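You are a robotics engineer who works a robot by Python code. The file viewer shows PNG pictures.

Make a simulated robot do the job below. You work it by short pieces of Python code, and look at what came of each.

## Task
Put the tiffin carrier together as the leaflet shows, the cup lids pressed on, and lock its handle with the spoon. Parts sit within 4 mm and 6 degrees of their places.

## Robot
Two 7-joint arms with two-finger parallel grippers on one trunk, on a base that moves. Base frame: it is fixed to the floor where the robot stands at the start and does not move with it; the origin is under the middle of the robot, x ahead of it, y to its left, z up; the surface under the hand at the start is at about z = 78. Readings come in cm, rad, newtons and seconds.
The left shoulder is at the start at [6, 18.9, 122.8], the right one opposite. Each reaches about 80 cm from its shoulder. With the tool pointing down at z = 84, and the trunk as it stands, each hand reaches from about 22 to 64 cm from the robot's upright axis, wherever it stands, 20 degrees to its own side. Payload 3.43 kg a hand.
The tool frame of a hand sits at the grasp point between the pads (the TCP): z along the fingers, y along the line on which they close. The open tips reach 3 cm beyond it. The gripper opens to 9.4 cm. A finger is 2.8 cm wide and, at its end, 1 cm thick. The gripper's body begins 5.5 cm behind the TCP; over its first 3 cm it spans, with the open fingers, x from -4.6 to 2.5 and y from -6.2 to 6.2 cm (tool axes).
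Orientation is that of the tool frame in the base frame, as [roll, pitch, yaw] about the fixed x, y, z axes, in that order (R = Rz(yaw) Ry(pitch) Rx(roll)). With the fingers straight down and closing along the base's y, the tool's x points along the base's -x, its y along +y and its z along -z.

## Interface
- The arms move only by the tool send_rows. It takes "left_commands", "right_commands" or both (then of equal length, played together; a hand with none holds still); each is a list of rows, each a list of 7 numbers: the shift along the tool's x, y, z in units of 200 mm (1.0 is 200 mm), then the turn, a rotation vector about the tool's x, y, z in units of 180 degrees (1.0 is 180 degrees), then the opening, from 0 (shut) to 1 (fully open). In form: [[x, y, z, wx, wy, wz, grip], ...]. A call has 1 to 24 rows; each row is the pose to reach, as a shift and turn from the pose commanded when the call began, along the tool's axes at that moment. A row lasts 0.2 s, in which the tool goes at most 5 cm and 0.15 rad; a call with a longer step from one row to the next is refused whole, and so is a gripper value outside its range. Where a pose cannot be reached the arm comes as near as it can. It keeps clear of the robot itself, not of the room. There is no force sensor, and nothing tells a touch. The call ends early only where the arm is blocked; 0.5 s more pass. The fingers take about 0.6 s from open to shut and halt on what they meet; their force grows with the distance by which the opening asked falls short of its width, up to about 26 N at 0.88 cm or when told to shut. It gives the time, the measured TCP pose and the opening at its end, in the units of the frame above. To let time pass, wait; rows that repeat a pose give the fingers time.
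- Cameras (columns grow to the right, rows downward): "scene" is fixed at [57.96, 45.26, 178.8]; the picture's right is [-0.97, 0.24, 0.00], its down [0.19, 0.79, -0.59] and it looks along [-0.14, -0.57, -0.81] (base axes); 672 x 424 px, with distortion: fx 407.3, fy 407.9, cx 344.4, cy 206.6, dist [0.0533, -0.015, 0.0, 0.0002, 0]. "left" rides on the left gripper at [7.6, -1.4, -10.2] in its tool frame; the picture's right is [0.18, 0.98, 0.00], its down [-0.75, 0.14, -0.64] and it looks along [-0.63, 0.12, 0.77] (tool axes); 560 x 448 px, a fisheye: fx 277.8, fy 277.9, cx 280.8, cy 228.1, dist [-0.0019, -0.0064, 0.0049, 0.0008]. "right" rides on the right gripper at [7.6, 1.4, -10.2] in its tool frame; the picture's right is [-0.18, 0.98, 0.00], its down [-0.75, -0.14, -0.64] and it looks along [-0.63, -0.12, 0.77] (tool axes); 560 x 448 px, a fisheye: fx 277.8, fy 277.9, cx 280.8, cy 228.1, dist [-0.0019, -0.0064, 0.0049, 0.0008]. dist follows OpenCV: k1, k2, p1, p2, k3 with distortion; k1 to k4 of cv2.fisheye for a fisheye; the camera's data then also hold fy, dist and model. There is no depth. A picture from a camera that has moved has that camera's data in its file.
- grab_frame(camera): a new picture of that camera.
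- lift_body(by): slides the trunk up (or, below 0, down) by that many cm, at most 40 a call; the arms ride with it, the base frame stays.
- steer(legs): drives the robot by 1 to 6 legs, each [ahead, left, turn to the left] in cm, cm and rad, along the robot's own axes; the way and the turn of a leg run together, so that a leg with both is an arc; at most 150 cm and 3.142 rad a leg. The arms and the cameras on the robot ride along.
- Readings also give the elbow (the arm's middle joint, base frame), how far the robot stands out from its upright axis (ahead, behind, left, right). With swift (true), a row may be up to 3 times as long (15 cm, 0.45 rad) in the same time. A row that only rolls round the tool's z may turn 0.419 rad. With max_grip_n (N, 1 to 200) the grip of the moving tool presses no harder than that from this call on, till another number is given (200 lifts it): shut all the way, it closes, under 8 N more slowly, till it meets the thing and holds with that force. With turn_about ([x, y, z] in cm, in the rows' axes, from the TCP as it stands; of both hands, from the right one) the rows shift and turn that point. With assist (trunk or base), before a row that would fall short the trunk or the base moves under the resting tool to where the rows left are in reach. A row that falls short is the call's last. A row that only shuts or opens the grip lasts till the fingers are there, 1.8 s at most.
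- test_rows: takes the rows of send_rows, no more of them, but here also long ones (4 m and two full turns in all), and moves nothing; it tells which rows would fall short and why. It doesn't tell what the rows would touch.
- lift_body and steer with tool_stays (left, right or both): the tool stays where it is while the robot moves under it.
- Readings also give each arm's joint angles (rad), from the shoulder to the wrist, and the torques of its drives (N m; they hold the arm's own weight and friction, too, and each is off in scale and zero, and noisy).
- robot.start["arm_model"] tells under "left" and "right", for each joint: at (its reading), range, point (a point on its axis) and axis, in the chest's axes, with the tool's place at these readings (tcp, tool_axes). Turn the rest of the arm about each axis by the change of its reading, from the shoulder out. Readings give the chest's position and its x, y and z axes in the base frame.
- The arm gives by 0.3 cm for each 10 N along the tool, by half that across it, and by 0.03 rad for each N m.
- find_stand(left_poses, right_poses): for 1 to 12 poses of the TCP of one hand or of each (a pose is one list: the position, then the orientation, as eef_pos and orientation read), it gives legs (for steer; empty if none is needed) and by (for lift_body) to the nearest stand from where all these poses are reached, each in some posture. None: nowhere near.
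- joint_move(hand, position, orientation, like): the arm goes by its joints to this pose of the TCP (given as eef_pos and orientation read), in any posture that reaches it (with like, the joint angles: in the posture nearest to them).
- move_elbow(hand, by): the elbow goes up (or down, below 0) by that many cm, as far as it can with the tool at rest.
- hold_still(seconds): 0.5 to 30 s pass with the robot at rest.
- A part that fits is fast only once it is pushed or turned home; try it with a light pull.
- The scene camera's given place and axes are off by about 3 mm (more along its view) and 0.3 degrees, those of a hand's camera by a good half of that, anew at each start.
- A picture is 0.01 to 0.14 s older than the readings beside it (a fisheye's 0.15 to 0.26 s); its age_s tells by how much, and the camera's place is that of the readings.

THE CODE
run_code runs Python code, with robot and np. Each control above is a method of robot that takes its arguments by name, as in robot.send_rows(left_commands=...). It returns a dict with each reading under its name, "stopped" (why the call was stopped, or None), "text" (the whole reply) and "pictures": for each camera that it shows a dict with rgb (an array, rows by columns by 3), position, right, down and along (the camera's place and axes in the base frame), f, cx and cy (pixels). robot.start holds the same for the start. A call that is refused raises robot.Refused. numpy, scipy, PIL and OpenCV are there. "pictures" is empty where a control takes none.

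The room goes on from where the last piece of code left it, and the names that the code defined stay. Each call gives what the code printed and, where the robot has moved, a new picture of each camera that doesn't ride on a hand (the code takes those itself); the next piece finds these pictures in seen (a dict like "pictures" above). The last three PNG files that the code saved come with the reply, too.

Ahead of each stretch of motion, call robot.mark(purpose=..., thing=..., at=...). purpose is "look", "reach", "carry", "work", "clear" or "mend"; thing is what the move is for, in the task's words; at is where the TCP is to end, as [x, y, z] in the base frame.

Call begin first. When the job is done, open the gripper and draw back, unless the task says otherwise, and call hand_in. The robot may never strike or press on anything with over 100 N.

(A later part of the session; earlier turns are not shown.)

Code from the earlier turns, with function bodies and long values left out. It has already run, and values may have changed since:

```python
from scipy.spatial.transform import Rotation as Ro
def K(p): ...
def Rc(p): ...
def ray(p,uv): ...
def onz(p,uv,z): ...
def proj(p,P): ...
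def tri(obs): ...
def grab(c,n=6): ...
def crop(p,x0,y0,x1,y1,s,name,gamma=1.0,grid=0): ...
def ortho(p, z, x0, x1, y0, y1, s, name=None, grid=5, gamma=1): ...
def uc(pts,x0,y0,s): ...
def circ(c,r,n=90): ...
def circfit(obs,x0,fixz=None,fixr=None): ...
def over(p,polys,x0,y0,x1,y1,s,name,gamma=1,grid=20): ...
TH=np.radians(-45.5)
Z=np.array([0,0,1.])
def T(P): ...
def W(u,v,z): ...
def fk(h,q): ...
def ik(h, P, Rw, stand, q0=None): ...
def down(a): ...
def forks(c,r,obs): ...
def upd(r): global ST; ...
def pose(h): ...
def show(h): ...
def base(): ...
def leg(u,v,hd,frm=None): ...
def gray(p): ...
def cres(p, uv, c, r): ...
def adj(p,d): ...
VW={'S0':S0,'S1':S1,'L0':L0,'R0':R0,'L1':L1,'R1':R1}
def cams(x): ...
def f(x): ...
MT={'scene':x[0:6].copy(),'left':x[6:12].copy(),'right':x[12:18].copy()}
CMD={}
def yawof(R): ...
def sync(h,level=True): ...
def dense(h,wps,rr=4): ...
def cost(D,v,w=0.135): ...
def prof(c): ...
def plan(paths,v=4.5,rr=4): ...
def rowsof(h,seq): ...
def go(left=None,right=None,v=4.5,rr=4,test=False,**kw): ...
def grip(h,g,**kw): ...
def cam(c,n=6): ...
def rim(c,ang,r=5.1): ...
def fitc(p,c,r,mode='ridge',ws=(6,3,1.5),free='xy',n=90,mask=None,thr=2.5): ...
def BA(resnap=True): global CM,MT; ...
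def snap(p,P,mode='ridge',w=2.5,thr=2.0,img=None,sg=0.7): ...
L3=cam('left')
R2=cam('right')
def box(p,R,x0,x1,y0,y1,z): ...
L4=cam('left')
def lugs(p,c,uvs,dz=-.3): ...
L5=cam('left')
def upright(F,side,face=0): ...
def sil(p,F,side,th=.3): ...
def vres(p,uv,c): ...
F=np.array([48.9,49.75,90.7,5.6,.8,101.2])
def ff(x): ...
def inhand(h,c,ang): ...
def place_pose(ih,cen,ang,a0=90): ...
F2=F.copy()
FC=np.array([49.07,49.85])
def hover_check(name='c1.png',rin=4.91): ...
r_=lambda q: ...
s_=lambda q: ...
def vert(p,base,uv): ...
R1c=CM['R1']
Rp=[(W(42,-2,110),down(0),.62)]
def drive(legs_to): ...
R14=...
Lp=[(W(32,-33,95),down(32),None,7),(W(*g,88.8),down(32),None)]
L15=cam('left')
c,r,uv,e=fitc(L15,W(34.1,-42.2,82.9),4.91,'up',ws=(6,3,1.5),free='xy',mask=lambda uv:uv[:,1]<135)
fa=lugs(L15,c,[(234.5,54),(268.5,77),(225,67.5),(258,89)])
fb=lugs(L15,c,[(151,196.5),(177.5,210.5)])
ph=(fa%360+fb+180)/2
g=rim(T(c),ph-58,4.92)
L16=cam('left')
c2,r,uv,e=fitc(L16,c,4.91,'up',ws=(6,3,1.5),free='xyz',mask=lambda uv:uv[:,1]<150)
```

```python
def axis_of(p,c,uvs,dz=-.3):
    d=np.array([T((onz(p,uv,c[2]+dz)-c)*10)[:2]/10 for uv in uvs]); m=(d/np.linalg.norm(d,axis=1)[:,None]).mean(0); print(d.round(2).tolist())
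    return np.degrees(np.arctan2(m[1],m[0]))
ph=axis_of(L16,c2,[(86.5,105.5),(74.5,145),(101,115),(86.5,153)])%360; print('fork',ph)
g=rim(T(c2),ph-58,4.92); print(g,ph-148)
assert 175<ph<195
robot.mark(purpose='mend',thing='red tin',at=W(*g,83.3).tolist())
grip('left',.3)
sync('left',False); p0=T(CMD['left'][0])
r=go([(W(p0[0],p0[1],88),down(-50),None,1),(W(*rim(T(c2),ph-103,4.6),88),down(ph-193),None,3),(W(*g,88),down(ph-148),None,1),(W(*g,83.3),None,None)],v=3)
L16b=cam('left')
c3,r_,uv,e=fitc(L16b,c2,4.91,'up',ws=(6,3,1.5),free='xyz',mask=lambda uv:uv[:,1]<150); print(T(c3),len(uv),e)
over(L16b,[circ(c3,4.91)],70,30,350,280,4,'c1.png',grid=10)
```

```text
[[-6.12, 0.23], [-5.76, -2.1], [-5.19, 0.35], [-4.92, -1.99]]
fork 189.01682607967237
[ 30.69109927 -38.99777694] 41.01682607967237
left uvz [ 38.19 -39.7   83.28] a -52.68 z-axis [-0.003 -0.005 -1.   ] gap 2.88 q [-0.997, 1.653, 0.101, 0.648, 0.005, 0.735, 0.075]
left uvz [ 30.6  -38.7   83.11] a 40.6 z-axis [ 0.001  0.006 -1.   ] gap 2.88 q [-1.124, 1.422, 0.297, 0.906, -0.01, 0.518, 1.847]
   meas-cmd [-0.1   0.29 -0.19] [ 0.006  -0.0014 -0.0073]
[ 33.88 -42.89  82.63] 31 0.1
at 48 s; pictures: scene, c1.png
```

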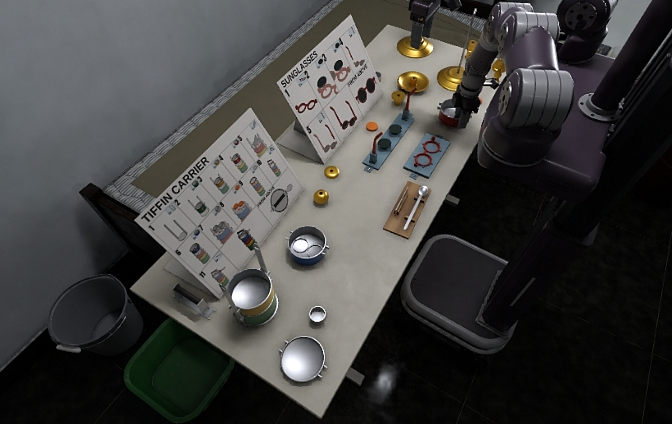

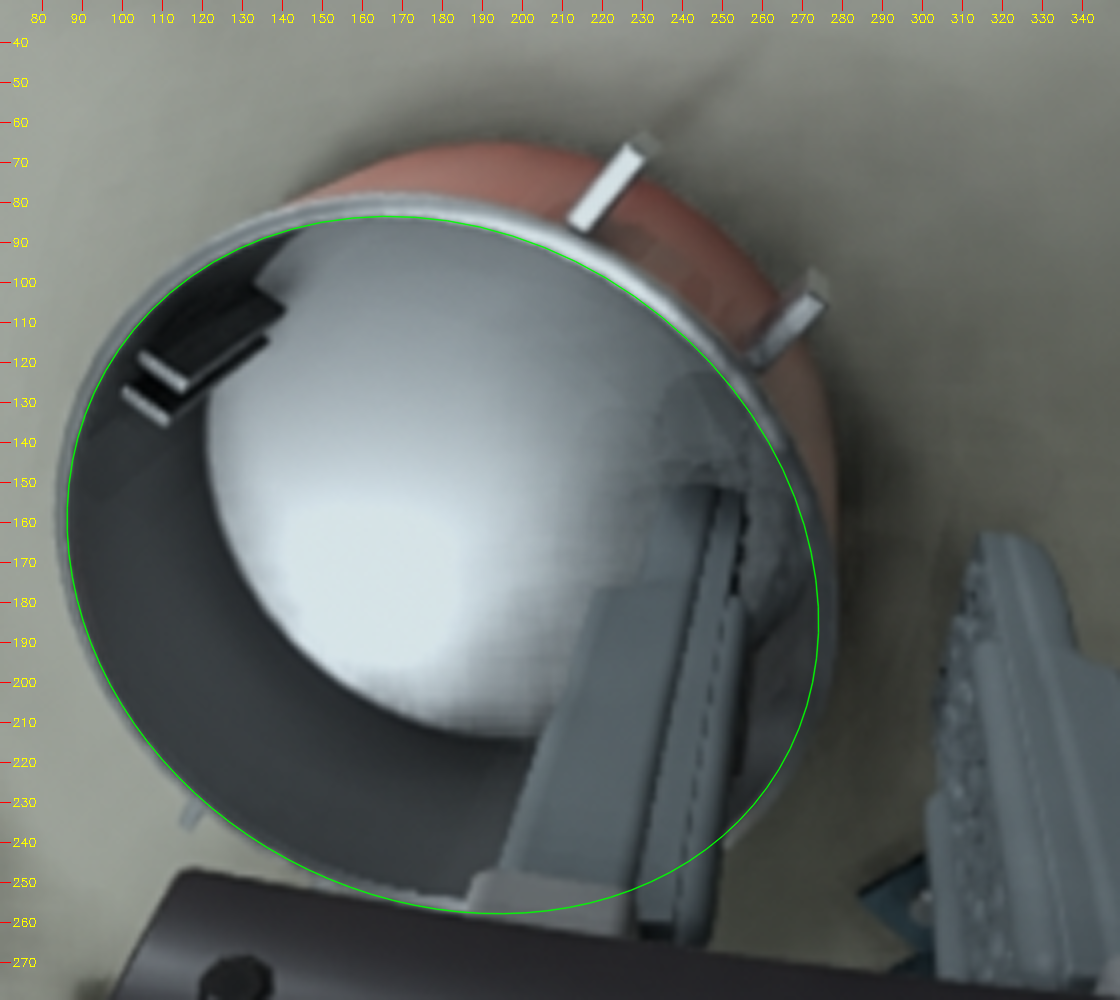

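```python
grip('left',0)
L17=cam('left')
c3,r_,uv,e=fitc(L17,c3,4.91,'up',ws=(8,4,1.5),free='xyz',mask=lambda uv:uv[:,1]<150); print(T(c3),len(uv),e)
over(L17,[circ(c3,4.91)],70,30,350,280,4,'c1.png',grid=10)
pz=pose('left')[0][2]; print('tcp over table',pz-78)
pts=uc([(232,461),(290,490),(310,540),(290,587),(235,608),(195,603)],215,150,9)
x,e=circfit([(R14,pts)],list(W(68.3,-47.3,81))+[1.8],fixz=81.0,fixr=1.8); CUP2=x[:3].copy(); print('cup2',T(CUP2),e)
print('leaf corner',T(onz(R14,uc([(415,140)],215,150,9)[0],78)))
for z in (88,90,92):print(T(onz(R14,uc([(462,770)],215,150,9)[0],z)))
for q in [(415,140),(440,480),(465,800),(487,1085)]:
    d=ray(R14,uc([q],215,150,9))[0]; n=W(np.cos(np.radians(30)),0,-.5); t=(W(62,0,78)-R14['position'])@n/(d@n); print('edge',T(R14['position']+t*d))
crop(R2,430,100,560,260,7,'c2.png',gamma=.6,grid=10)
```

```text
left uvz [ 30.6  -38.7   83.18] a 40.77 z-axis [ 0.002  0.005 -1.   ] gap 0.31 q [-1.124, 1.424, 0.295, 0.904, -0.009, 0.522, 1.847]
[ 33.54 -42.69  83.01] 31 0.1
tcp over table 5.180000000000007
cup2 [ 67.92 -47.05  81.  ] 0.08
leaf corner [ 61.73 -41.84  78.  ]
[ 68.78 -42.04  88.  ]
[ 67.07 -41.55  90.  ]
[ 65.35 -41.06  92.  ]
edge [ 61.85 -41.89  77.75]
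edge [ 65.46 -41.87  84.  ]
edge [ 68.45 -41.85  89.17]
edge [ 70.9  -41.87  93.41]
at 49 s; pictures: scene, c1.png, c2.png
```

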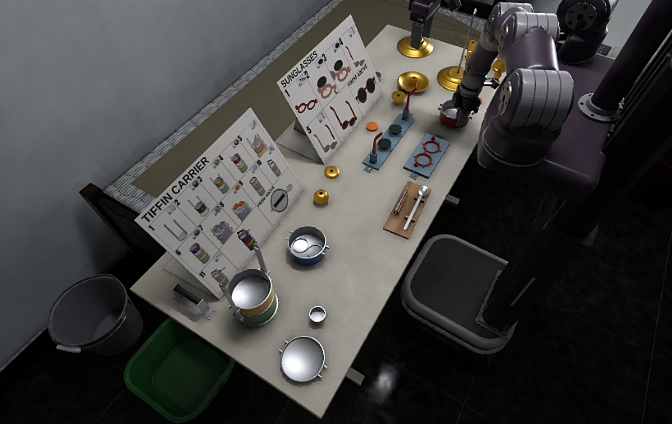

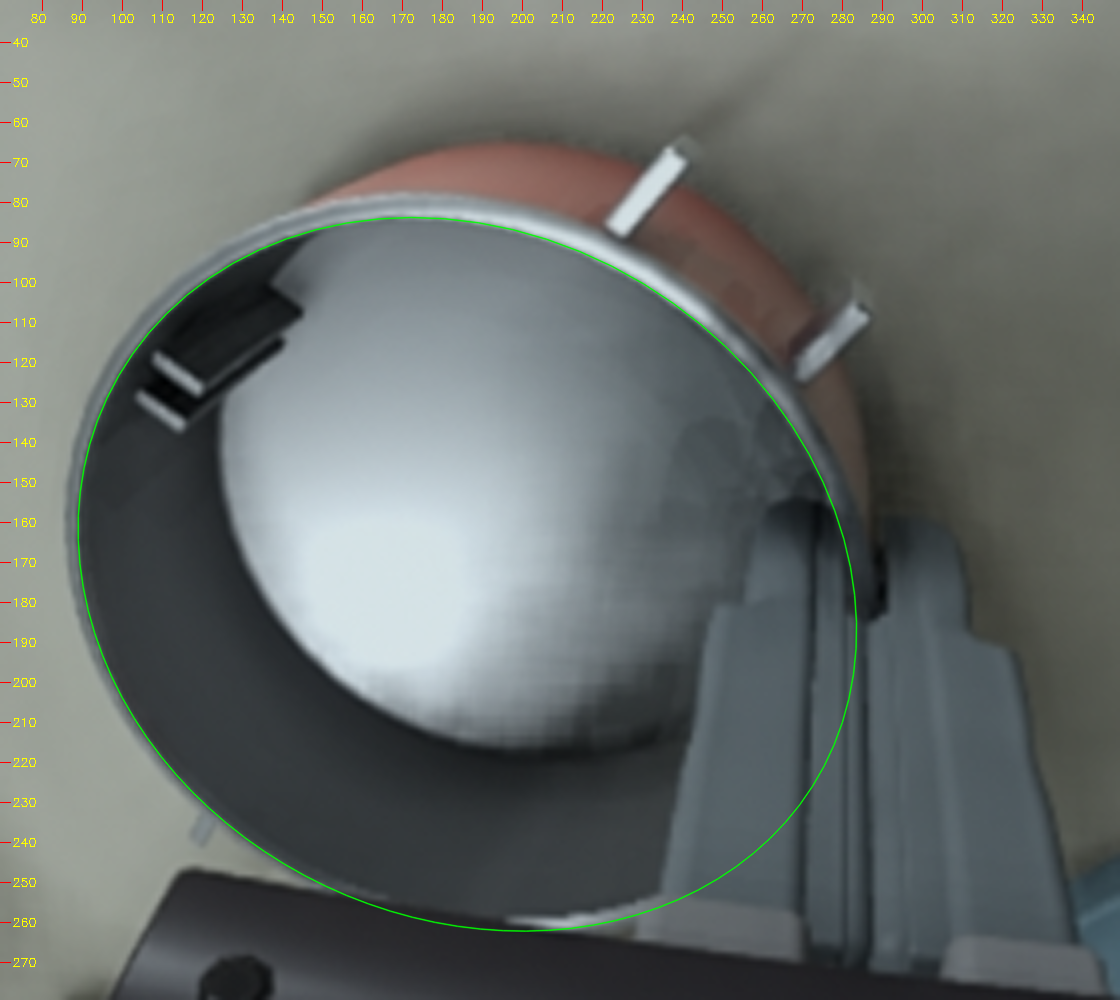

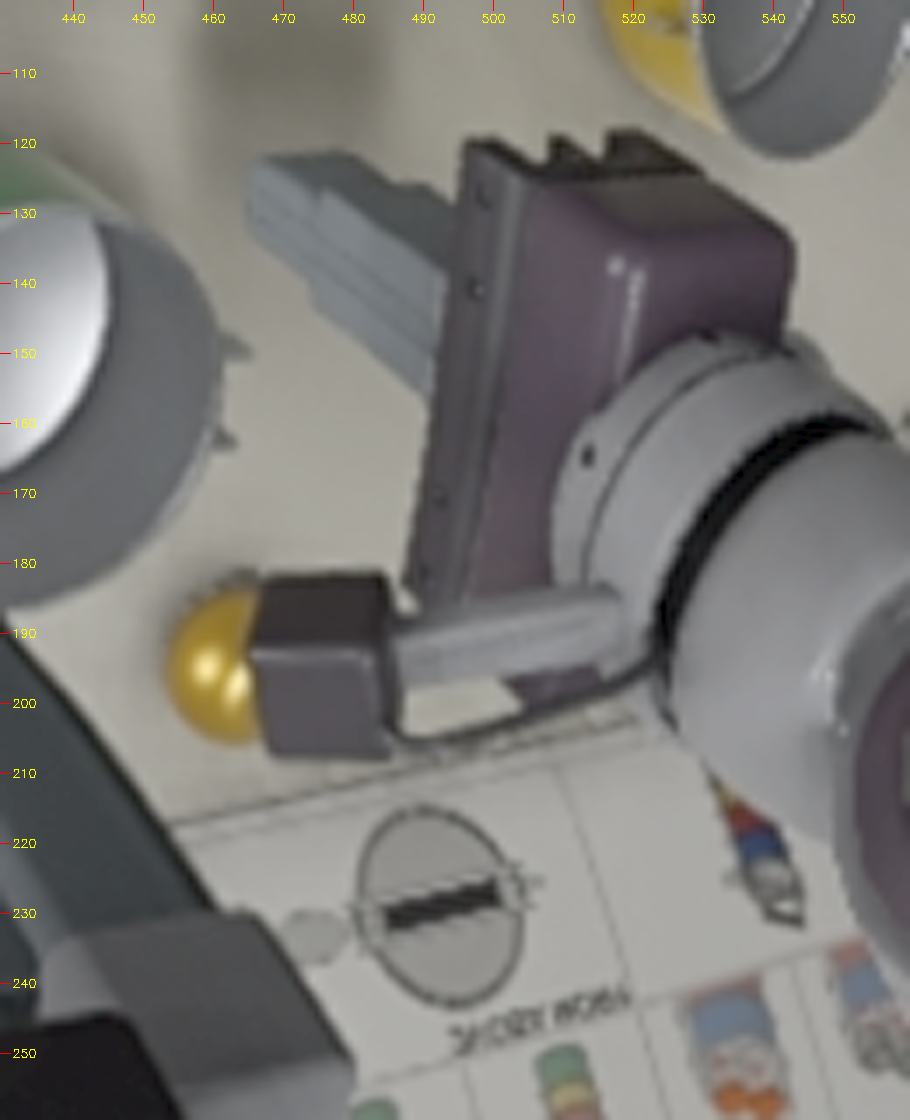

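```python
fa=axis_of(L17,c3,[(239.5,66.5),(285.5,107.5),(224,87.5),(268.5,124)]); IH=inhand('left',c3,fa); print(fa,IH)
IHred=IH
p,R=pose('left')
for uv in [(115,247),(447.5,287.5)]:
    d=R.T@ray(L17,uv)[0]; o=R.T@(L17['position']-p); print('body corner',(o+d*(-5.5-o[2])/d[2]).round(2))
robot.mark(purpose='carry',thing='red tin',at=W(45,47,94).tolist())
sync('left',False); p0=T(CMD['left'][0])
Lp=[(W(p0[0],p0[1],92),down(41),None,4),(W(33,-24,102),down(65),None,8),(W(35,-7,103),down(90),None)]
go(Lp,test=True)
r=go(Lp)
if not r['stopped']:
    robot.mark(purpose='reach',thing='second cup',at=W(68.3,-47.7,82.4).tolist())
    drive([(12,-27,0)])
    R18=cam('right'); over(R18,[circ(CUP2,1.8)],200,100,380,280,6,'c1.png',grid=10)
```

```text
[[-5.83, -2.04], [-6.1, 0.36], [-4.83, -1.82], [-5.13, 0.48]]
-172.18139888047241 (array([ 0.36998678, -4.94364236,  0.15503926]), array([ 0.83914275,  0.54390411, -0.0027856 ]))
body corner [ 2.1  -5.07 -5.5 ]
body corner [ 2.05  5.27 -5.5 ]
11 every row is in reach
left uvz [ 34.67  -7.14 102.93] a 89.71 z-axis [-0.002 -0.003 -1.   ] gap 0.31 q [-0.419, 0.323, 0.677, 2.023, 0.031, 0.117, 1.96]
   meas-cmd [-0.33 -0.14 -0.07] [-0.003   0.0016 -0.0051]
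base [ 11.51 -26.75] -0.11 chest [ 11.72 -26.74 129.25]
left uvz [ 42.22 -19.01 102.87] a 90.0 z-axis [-0.001 -0.004 -1.   ] gap 0.31 q [-0.419, 0.323, 0.677, 2.025, 0.028, 0.117, 1.963]
right uvz [ 56.41 -47.3  110.08] a -0.03 z-axis [ 0.003 -0.006 -1.   ] gap 5.81 q [0.037, 0.442, 0.398, 1.73, -0.009, 0.565, -0.03]
at 54 s; pictures: scene, c1.png
```

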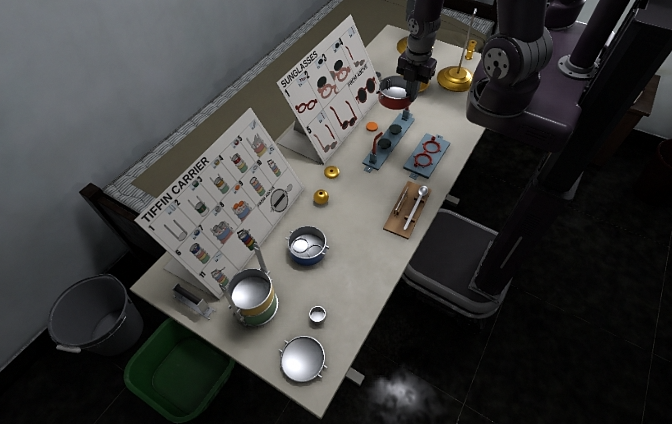

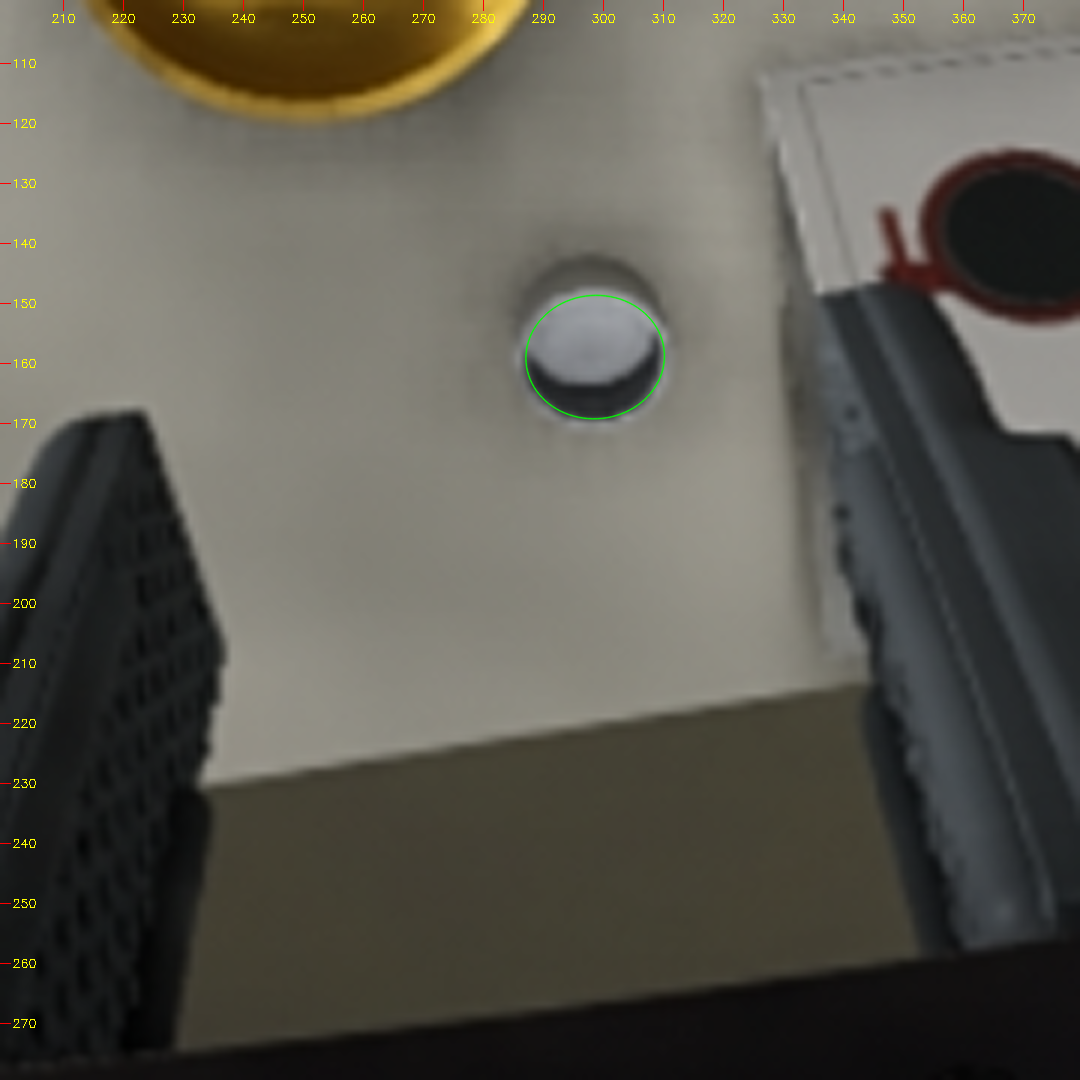

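```python
sync('right',False)
Rr=down(-62); P=W(67.95,-47.1,88)-Rr[:,0]*.7
Rp=[(W(66,-48,97),Rr,.58,5),(P,Rr,None)]
go(None,Rp,test=True)
r=go(None,Rp)
R19=cam('right')
c,r_,uv,e=fitc(R19,W(67.95,-47.1,81),1.8,'up',ws=(5,2,1.5),free='xyr',n=48); print(T(c),r_,len(uv),e)
p,R=pose('right'); print(R.T@(c-p))
over(R19,[circ(c,r_),box(p,R,-1.4,1.4,-3.7,-2.7,p[2]-81),box(p,R,-1.4,1.4,2.7,3.7,p[2]-81)],180,40,420,280,5,'c1.png',grid=10)
```

```text
12 every row is in reach
right uvz [ 68.27 -47.74  87.98] a -61.91 z-axis [-0.004 -0.001 -1.   ] gap 5.5 q [0.04, 1.391, 0.222, 0.869, 0.0, 0.661, 1.038]
   meas-cmd [-0.01 -0.02 -0.02] [-0.0008  0.0036  0.0016]
[ 68.21 -46.94  81.  ] 1.77012915160921 48 0.11
[0.72403821 0.35402657 6.97950068]
at 57 s; pictures: scene, c1.png
```

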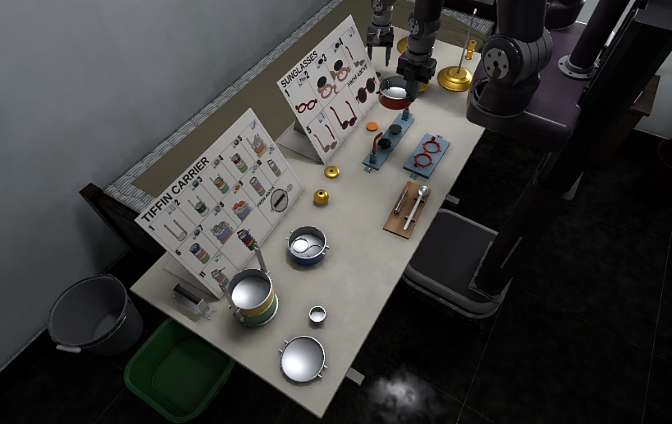

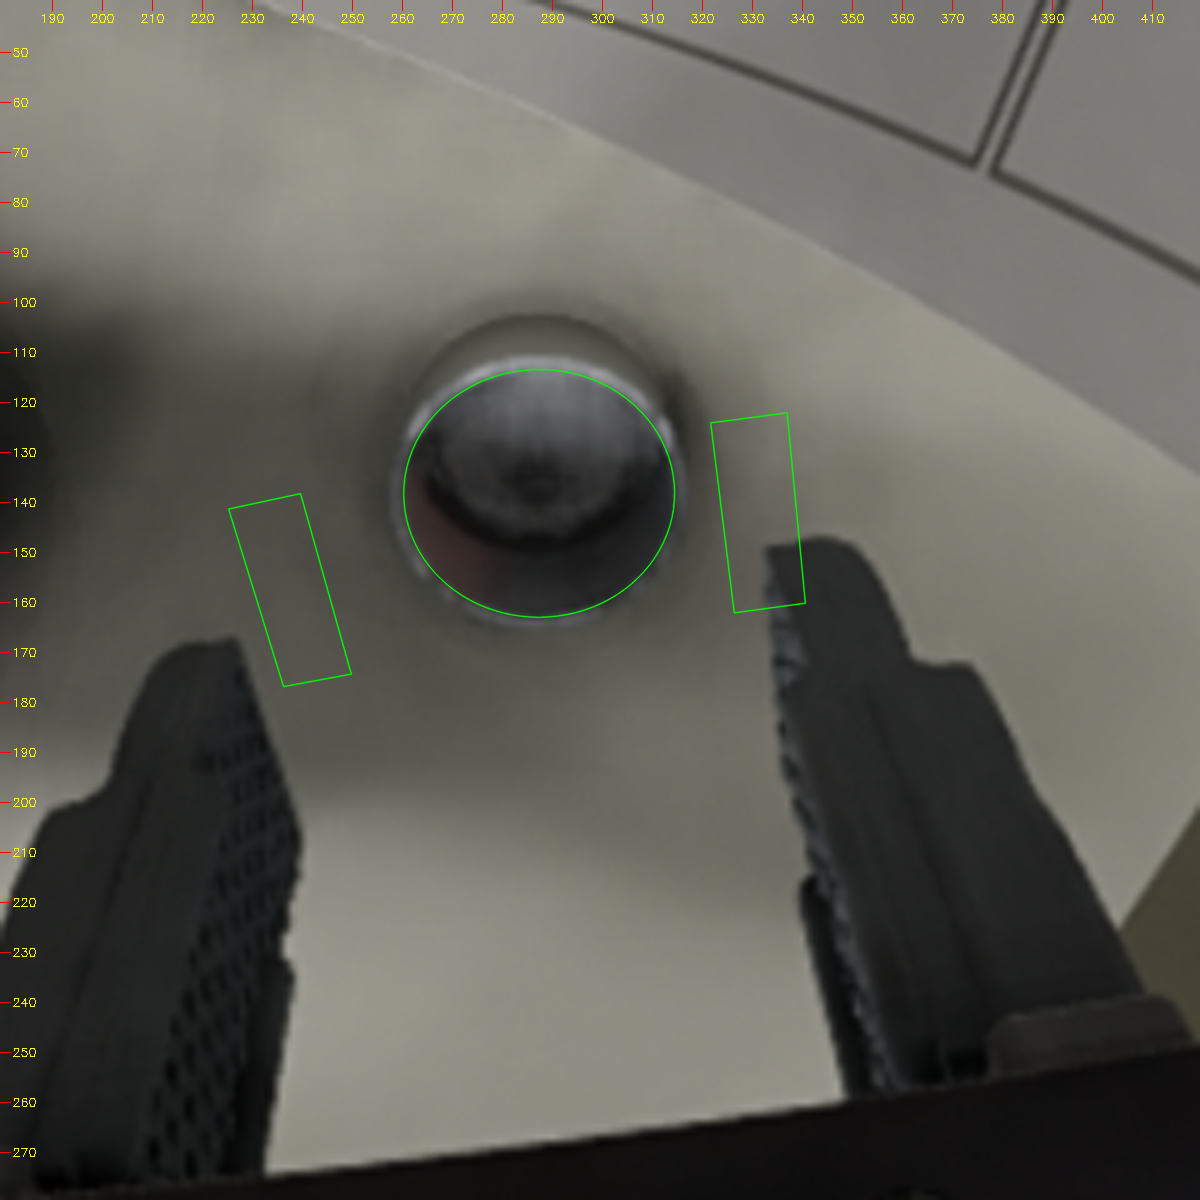

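```python
def intool(h,pic,uv,z,ps=None):
    p,R=pose(h) if ps is None else ps; d=R.T@ray(pic,uv)[0]; o=R.T@(pic['position']-p); return (o+d*(z-o[2])/d[2]).round(2)
a=intool('right',R19,(227,167.2),3); b=intool('right',R19,(332.7,149),3); print(a,b)
print([intool('right',R19,q,z) for q in [(362,172),(373,172),(200,197),(189,202)] for z in (1.0,)], intool('right',R19,(240,208),3))
yo=(a[1]+b[1])/2
off=R.T@(c-p); P=CMD['right'][0]+R@np.array([off[0]-.7,off[1]-yo,0]); P[2]=82.65
r=go(None,[(P,None,None)],v=2.2)
if not r['stopped']: grip('right',0,max_grip_n=15)
R20=cam('right')
c,r_,uv,e=fitc(R20,c,1.77,'up',ws=(6,3,1.5),free='xyz',n=48); print(T(c),r_,len(uv),e)
p,R=pose('right'); print(R.T@(c-p))
over(R20,[circ(c,r_)],180,40,420,280,5,'c1.png',grid=10)
```

```text
[ 1.34 -2.88  3.  ] [1.36 2.77 3.  ]
[array([0.93, 3.81, 1.  ]), array([0.86, 4.35, 1.  ]), array([ 0.98, -4.07,  1.  ]), array([ 0.81, -4.76,  1.  ])] [-1.41 -2.91  3.  ]
right uvz [ 68.59 -47.58  82.56] a -61.91 z-axis [-0.004 -0.001 -1.   ] gap 5.5 q [0.035, 1.646, 0.131, 0.656, 0.0, 0.712, 1.044]
   meas-cmd [-0.04 -0.07 -0.09] [-0.0008  0.0036  0.0016]
right uvz [ 68.55 -47.47  82.51] a -61.91 z-axis [-0.001 -0.    -1.   ] gap 3.88 q [0.035, 1.635, 0.138, 0.665, -0.002, 0.7, 1.044]
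[ 68.26 -46.81  81.05] 1.77 33 0.09
[0.70899638 0.05947099 1.46167236]
at 60 s; pictures: scene, c1.png
```

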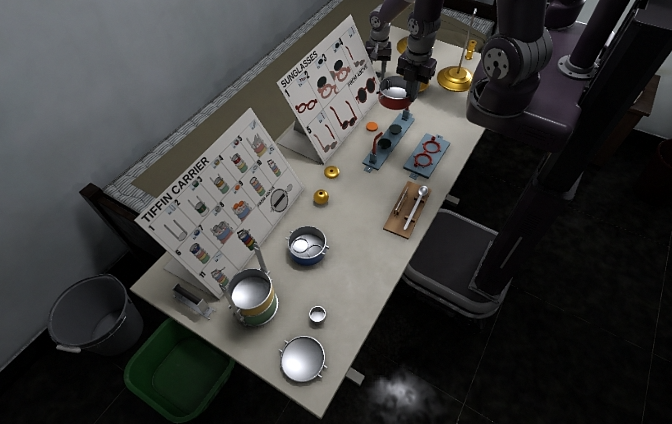

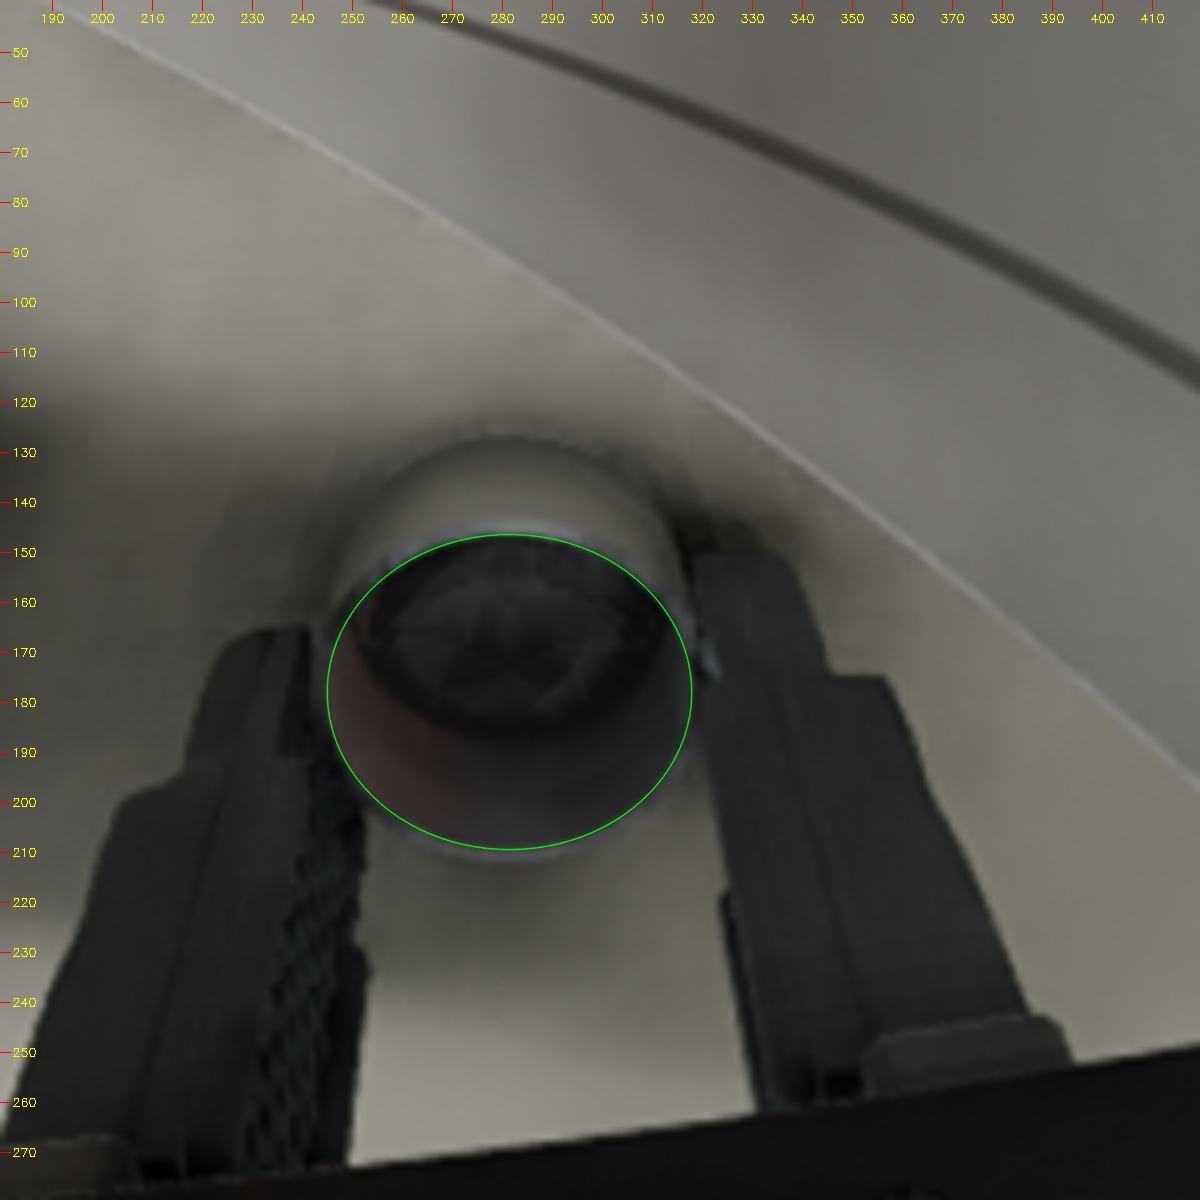

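```python
IHcup2=R.T@(c-p)
robot.mark(purpose='carry',thing='second cup',at=W(49,48.2,98).tolist())
p0=T(CMD['right'][0])
Rp=[(W(p0[0]-.3,p0[1]-.2,93),None,None,4),(W(56,-50,112),down(-20),None,8),(W(45,-61,117),down(15),None)]
go(None,Rp,test=True)
r=go(None,Rp)
if not r['stopped']:
    robot.mark(purpose='carry',thing='red tin',at=W(45,47,94).tolist())
    drive([(-1,-2,0),(-3,18,0)]) if False else drive([(-3,18,0)])
    S21=cam('scene');L21=cam('left')
    over(L21,[upright(F2,-1),upright(F2,1)],0,0,560,330,2,'c1.png',grid=40)
    crop(S21,330,0,530,200,5,'c2.png')
```

```text
14 every row is in reach
right uvz [ 44.98 -61.04 116.9 ] a 15.04 z-axis [ 0.004  0.005 -1.   ] gap 3.88 q [0.515, 0.086, 0.436, 1.976, 0.01, 0.642, -0.787]
   meas-cmd [-0.02 -0.04 -0.1 ] [ 0.0048 -0.0039  0.0007]
base [-3.02 18.31] -0.16 chest [ -2.81  18.24 129.33]
left uvz [ 27.97  26.01 102.92] a 89.99 z-axis [-0.003 -0.004 -1.   ] gap 0.31 q [-0.419, 0.326, 0.677, 2.019, 0.031, 0.119, 1.96]
right uvz [ 30.57 -15.94 116.94] a 14.93 z-axis [ 0.002  0.002 -1.   ] gap 3.88 q [0.515, 0.086, 0.435, 1.976, 0.007, 0.644, -0.784]
at 66 s; pictures: scene, c1.png, c2.png
```

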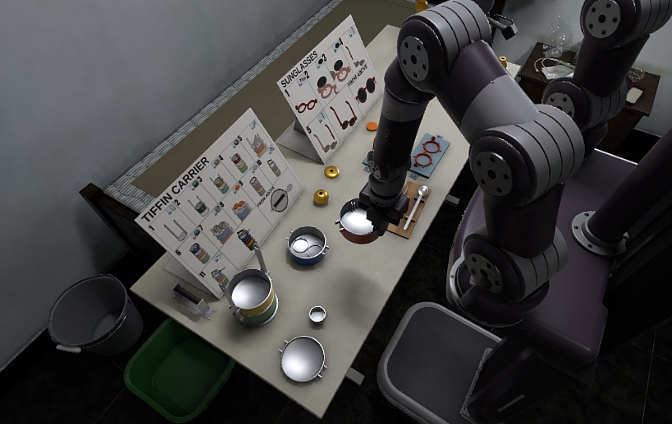

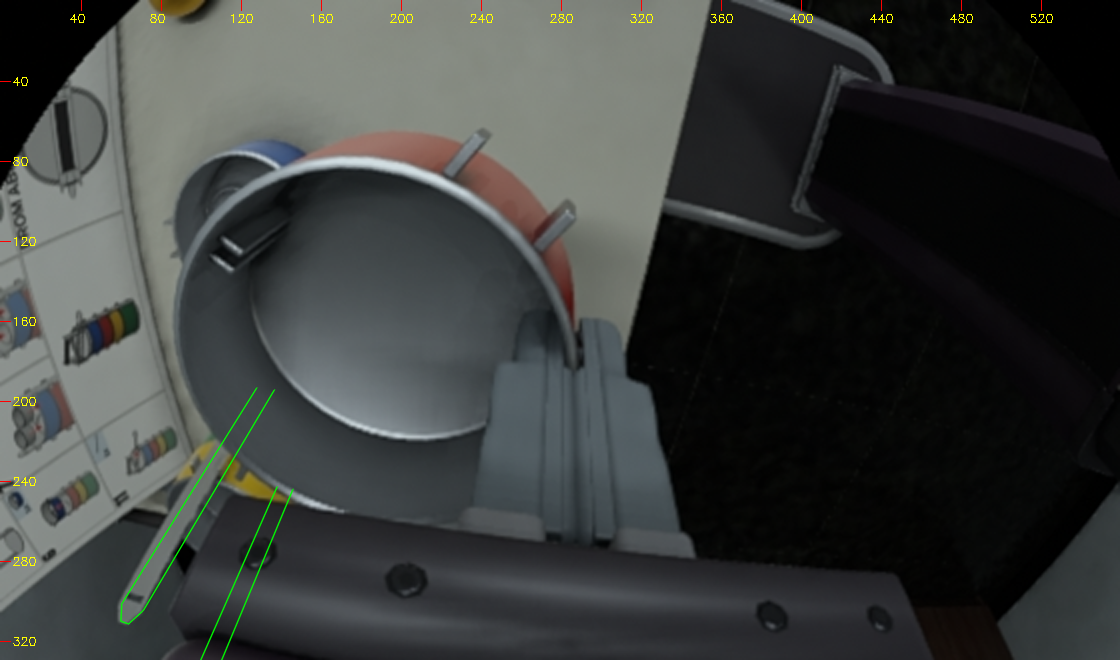

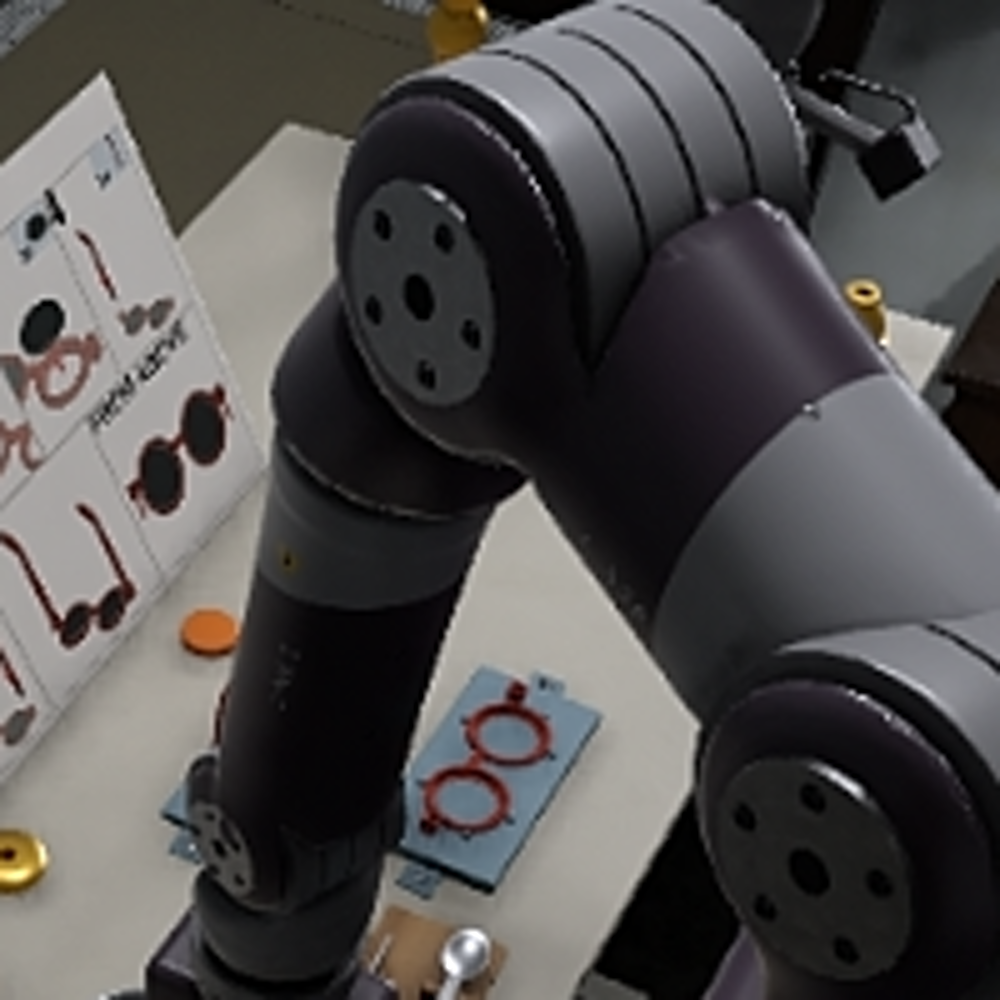

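```python
p,R=pose('left'); c,r_,uv,e=fitc(L21,p+R@IH[0],4.91,'up',ws=(3,1.5),free='xyz',mask=lambda uv:uv[:,1]<150); print((R.T@(c-p)).round(2),e)
fa=axis_of(L21,c,[(240,66.5),(285.7,107.7),(224.5,87.5),(268.7,124)]); IH=inhand('left',c,fa); print(fa)
P,R=place_pose(IH,W(*FC,102.4+5.0),F[2],a0=120); print(T(P),yawof(R))
sync('left',False)
Lp=[(W(36,36,T(P)[2]+.7),down(108),None,6),(P,R,None)]
r=go(Lp)
L22=cam('left'); p,R=pose('left'); c,r_,uv,e=fitc(L22,p+R@IH[0],4.91,'up',ws=(2,1.5),free='xyz',mask=lambda uv:uv[:,1]<150); print('tin',T(c),len(uv),e,(R.T@(c-p)).round(2))
print(axis_of(L22,c,[(240,66.5),(285.7,107.7),(224.5,87.5),(268.7,124)]))
over(L22,[circ(c,4.91),upright(F2,-1)],200,30,310,140,10,'c1.png',grid=5)
```

```text
[ 0.32 -4.77 -0.03] 0.39
[[-2.25, -5.7], [-4.16, -4.37], [-1.78, -4.82], [-3.64, -3.6]]
-122.6810761837677
[ 44.92  47.48 107.37] 123.50848011099431
left uvz [ 44.95  47.54 107.29] a 123.4 z-axis [-0.001 -0.002 -1.   ] gap 0.31 q [0.246, 0.607, 0.389, 1.529, 0.0, 0.616, 1.909]
   meas-cmd [ 0.03  0.06 -0.08] [-0.0017  0.0008 -0.0019]
tin [ 49.16  49.9  107.57] 13 0.18 [ 0.35 -4.82 -0.29]
[[1.13, -5.96], [-1.15, -5.91], [1.04, -4.99], [-1.14, -5.0]]
-90.35652596399478
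at 68 s; pictures: scene, c1.png
```

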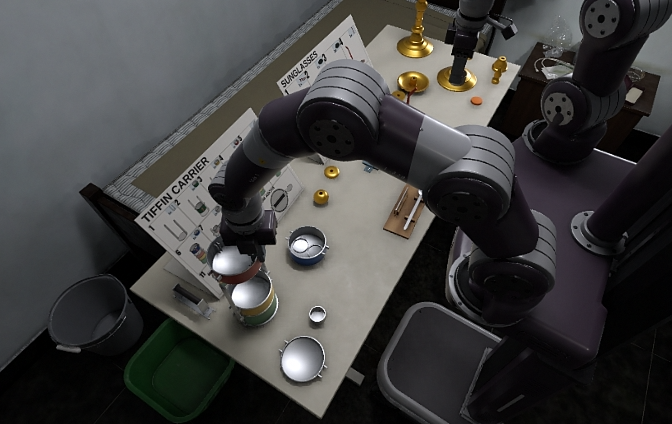

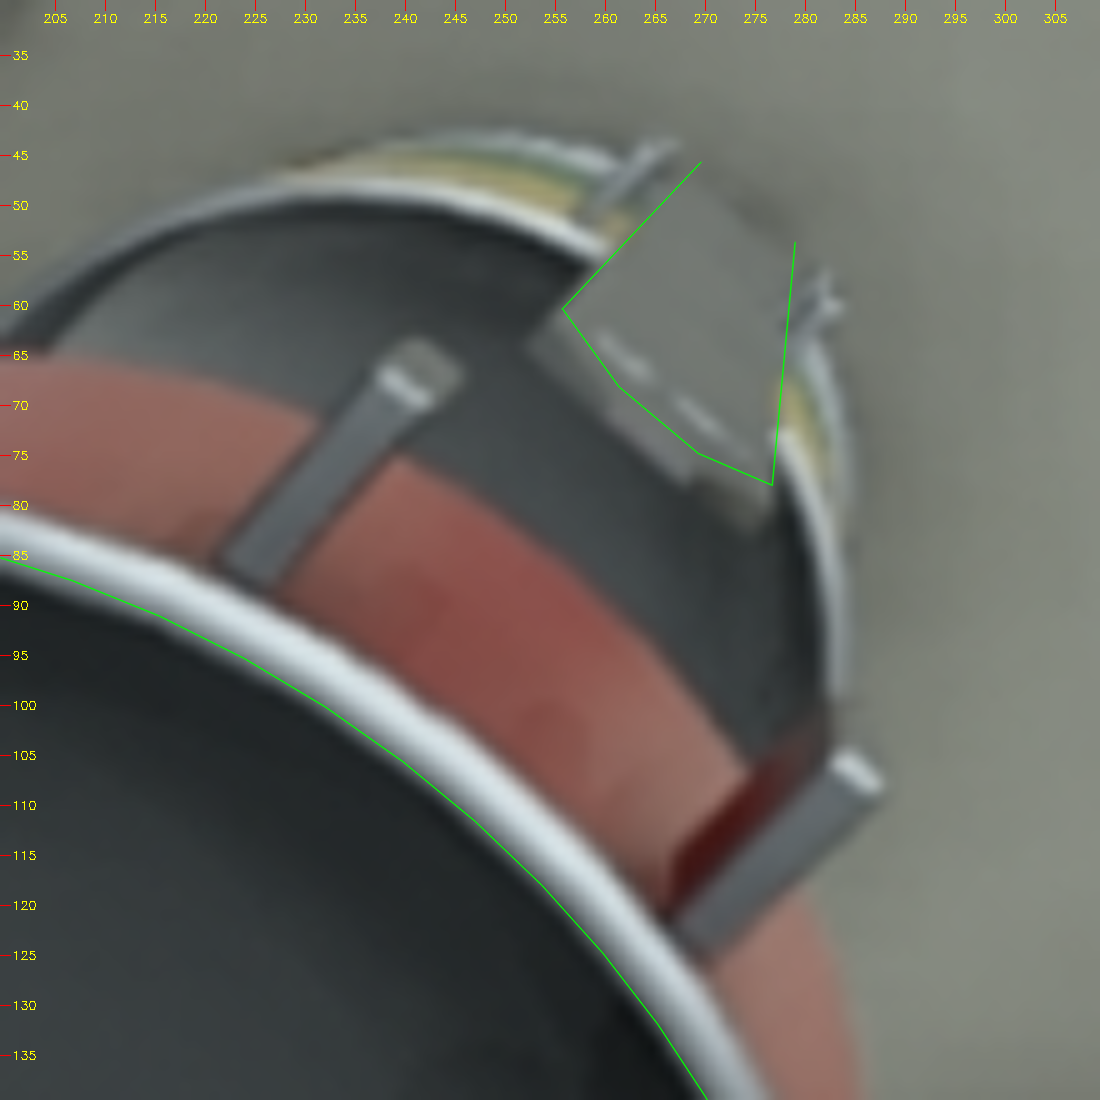

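```python
for c0 in (p+R@IHred[0],p+R@IH[0]):
    c,r_,uv,e=fitc(L22,c0,4.91,'up',ws=(6,4,2,1.5),free='xyz',n=180,mask=lambda uv:uv[:,1]<165,thr=2); print('tin',T(c),len(uv),e,(R.T@(c-p)).round(2))
fa=axis_of(L22,c,[(240,66.7),(285.7,106.7),(224.7,87.7),(268.3,123.3)]); print(fa)
sh=T(onz(L22,[(252,64),(255.3,60.3),(274,83),(277.5,79)],100.1)); print(sh,sh.mean(0))
sh=T(onz(L22,[(260,71),(262,68.5),(267.5,78),(269.5,75.5)],101.2)); print(sh,sh.mean(0))
over(L22,[circ(c,4.91)]+[[q] for q in onz(L22,uv,c[2])],70,30,320,280,4,'c1.png',grid=10)
```

```text
tin [ 49.04  50.08 106.95] 73 0.1 [ 0.13 -4.82  0.33]
tin [ 49.04  50.08 106.95] 73 0.11 [ 0.13 -4.82  0.33]
[[1.26, -6.02], [-1.12, -6.01], [1.16, -5.0], [-1.11, -5.02]]
-89.54894183201334
[[ 50.02  44.63 100.1 ]
 [ 50.03  44.33 100.1 ]
 [ 48.22  44.64 100.1 ]
 [ 48.24  44.3  100.1 ]] [ 49.1275  44.475  100.1   ]
[[ 49.4   44.48 101.2 ]
 [ 49.42  44.3  101.2 ]
 [ 48.81  44.51 101.2 ]
 [ 48.83  44.32 101.2 ]] [ 49.115   44.4025 101.2   ]
at 68 s; pictures: c1.png
```

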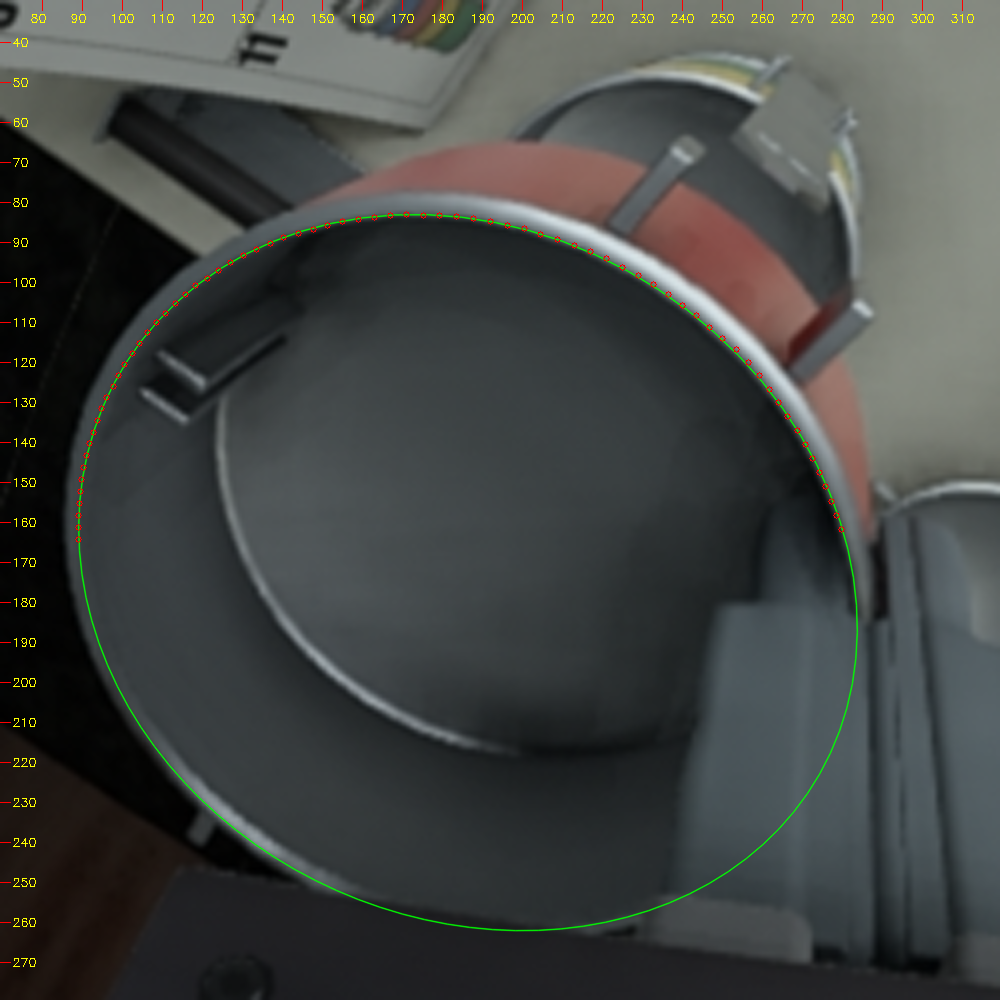

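```python
P=CMD['left'][0]+W(0,-.03,0); P[2]=93.68
r=go([(P,down(123.8),None)],v=2.2)
L23=cam('left');S23=cam('scene')
over(L23,[],70,30,320,280,4,'c1.png',grid=10)
over(S23,[upright(F,-1),upright(F,1),circ(W(49,49.75,78.15),5.43)],200,230,300,335,9,'c2.png')
# divider from earlier pictures
L2c=adj(VW['L2'],MT['left'])
A,e=tri([(L2c,(389.8,13.7)),(R1c,(229,115.7)),(L5,(385,106))][:2]+[(L4,(370,97.5))]); print('divider right top',T(A),e)
B,e=tri([(L2c,(357.3,133)),(R1c,(290.7,97.6)),(L3,(378.5,161.5)),(L5,(363.3,258.5))]); print('divider left top',T(B),e,np.linalg.norm(A-B))
X,e=tri([(L2c,(346,118)),(L3,(364.5,138)),(L5,(355.5,233))]); print('left bottom?',T(X),e)
crop(L4,330,70,400,220,7,'c3.png',grid=10)
```

```text
left uvz [44.94 47.32 93.83] a 123.4 z-axis [-0.     0.001 -1.   ] gap 0.31 q [0.243, 0.935, 0.464, 1.34, -0.005, 0.401, 1.92]
   meas-cmd [ 0.01 -0.13  0.15] [ 0.0012  0.0001 -0.007 ]
divider right top [32.55 -2.62 82.49] [0.08, 0.01, 0.08]
divider left top [31.61  6.87 82.49] [0.09, 0.05, 0.07, 0.06] 9.534552365977062
left bottom? [32.04  6.49 80.2 ] [0.1, 0.17, 0.2]
at 70 s; pictures: scene, c1.png, c2.png, c3.png
```

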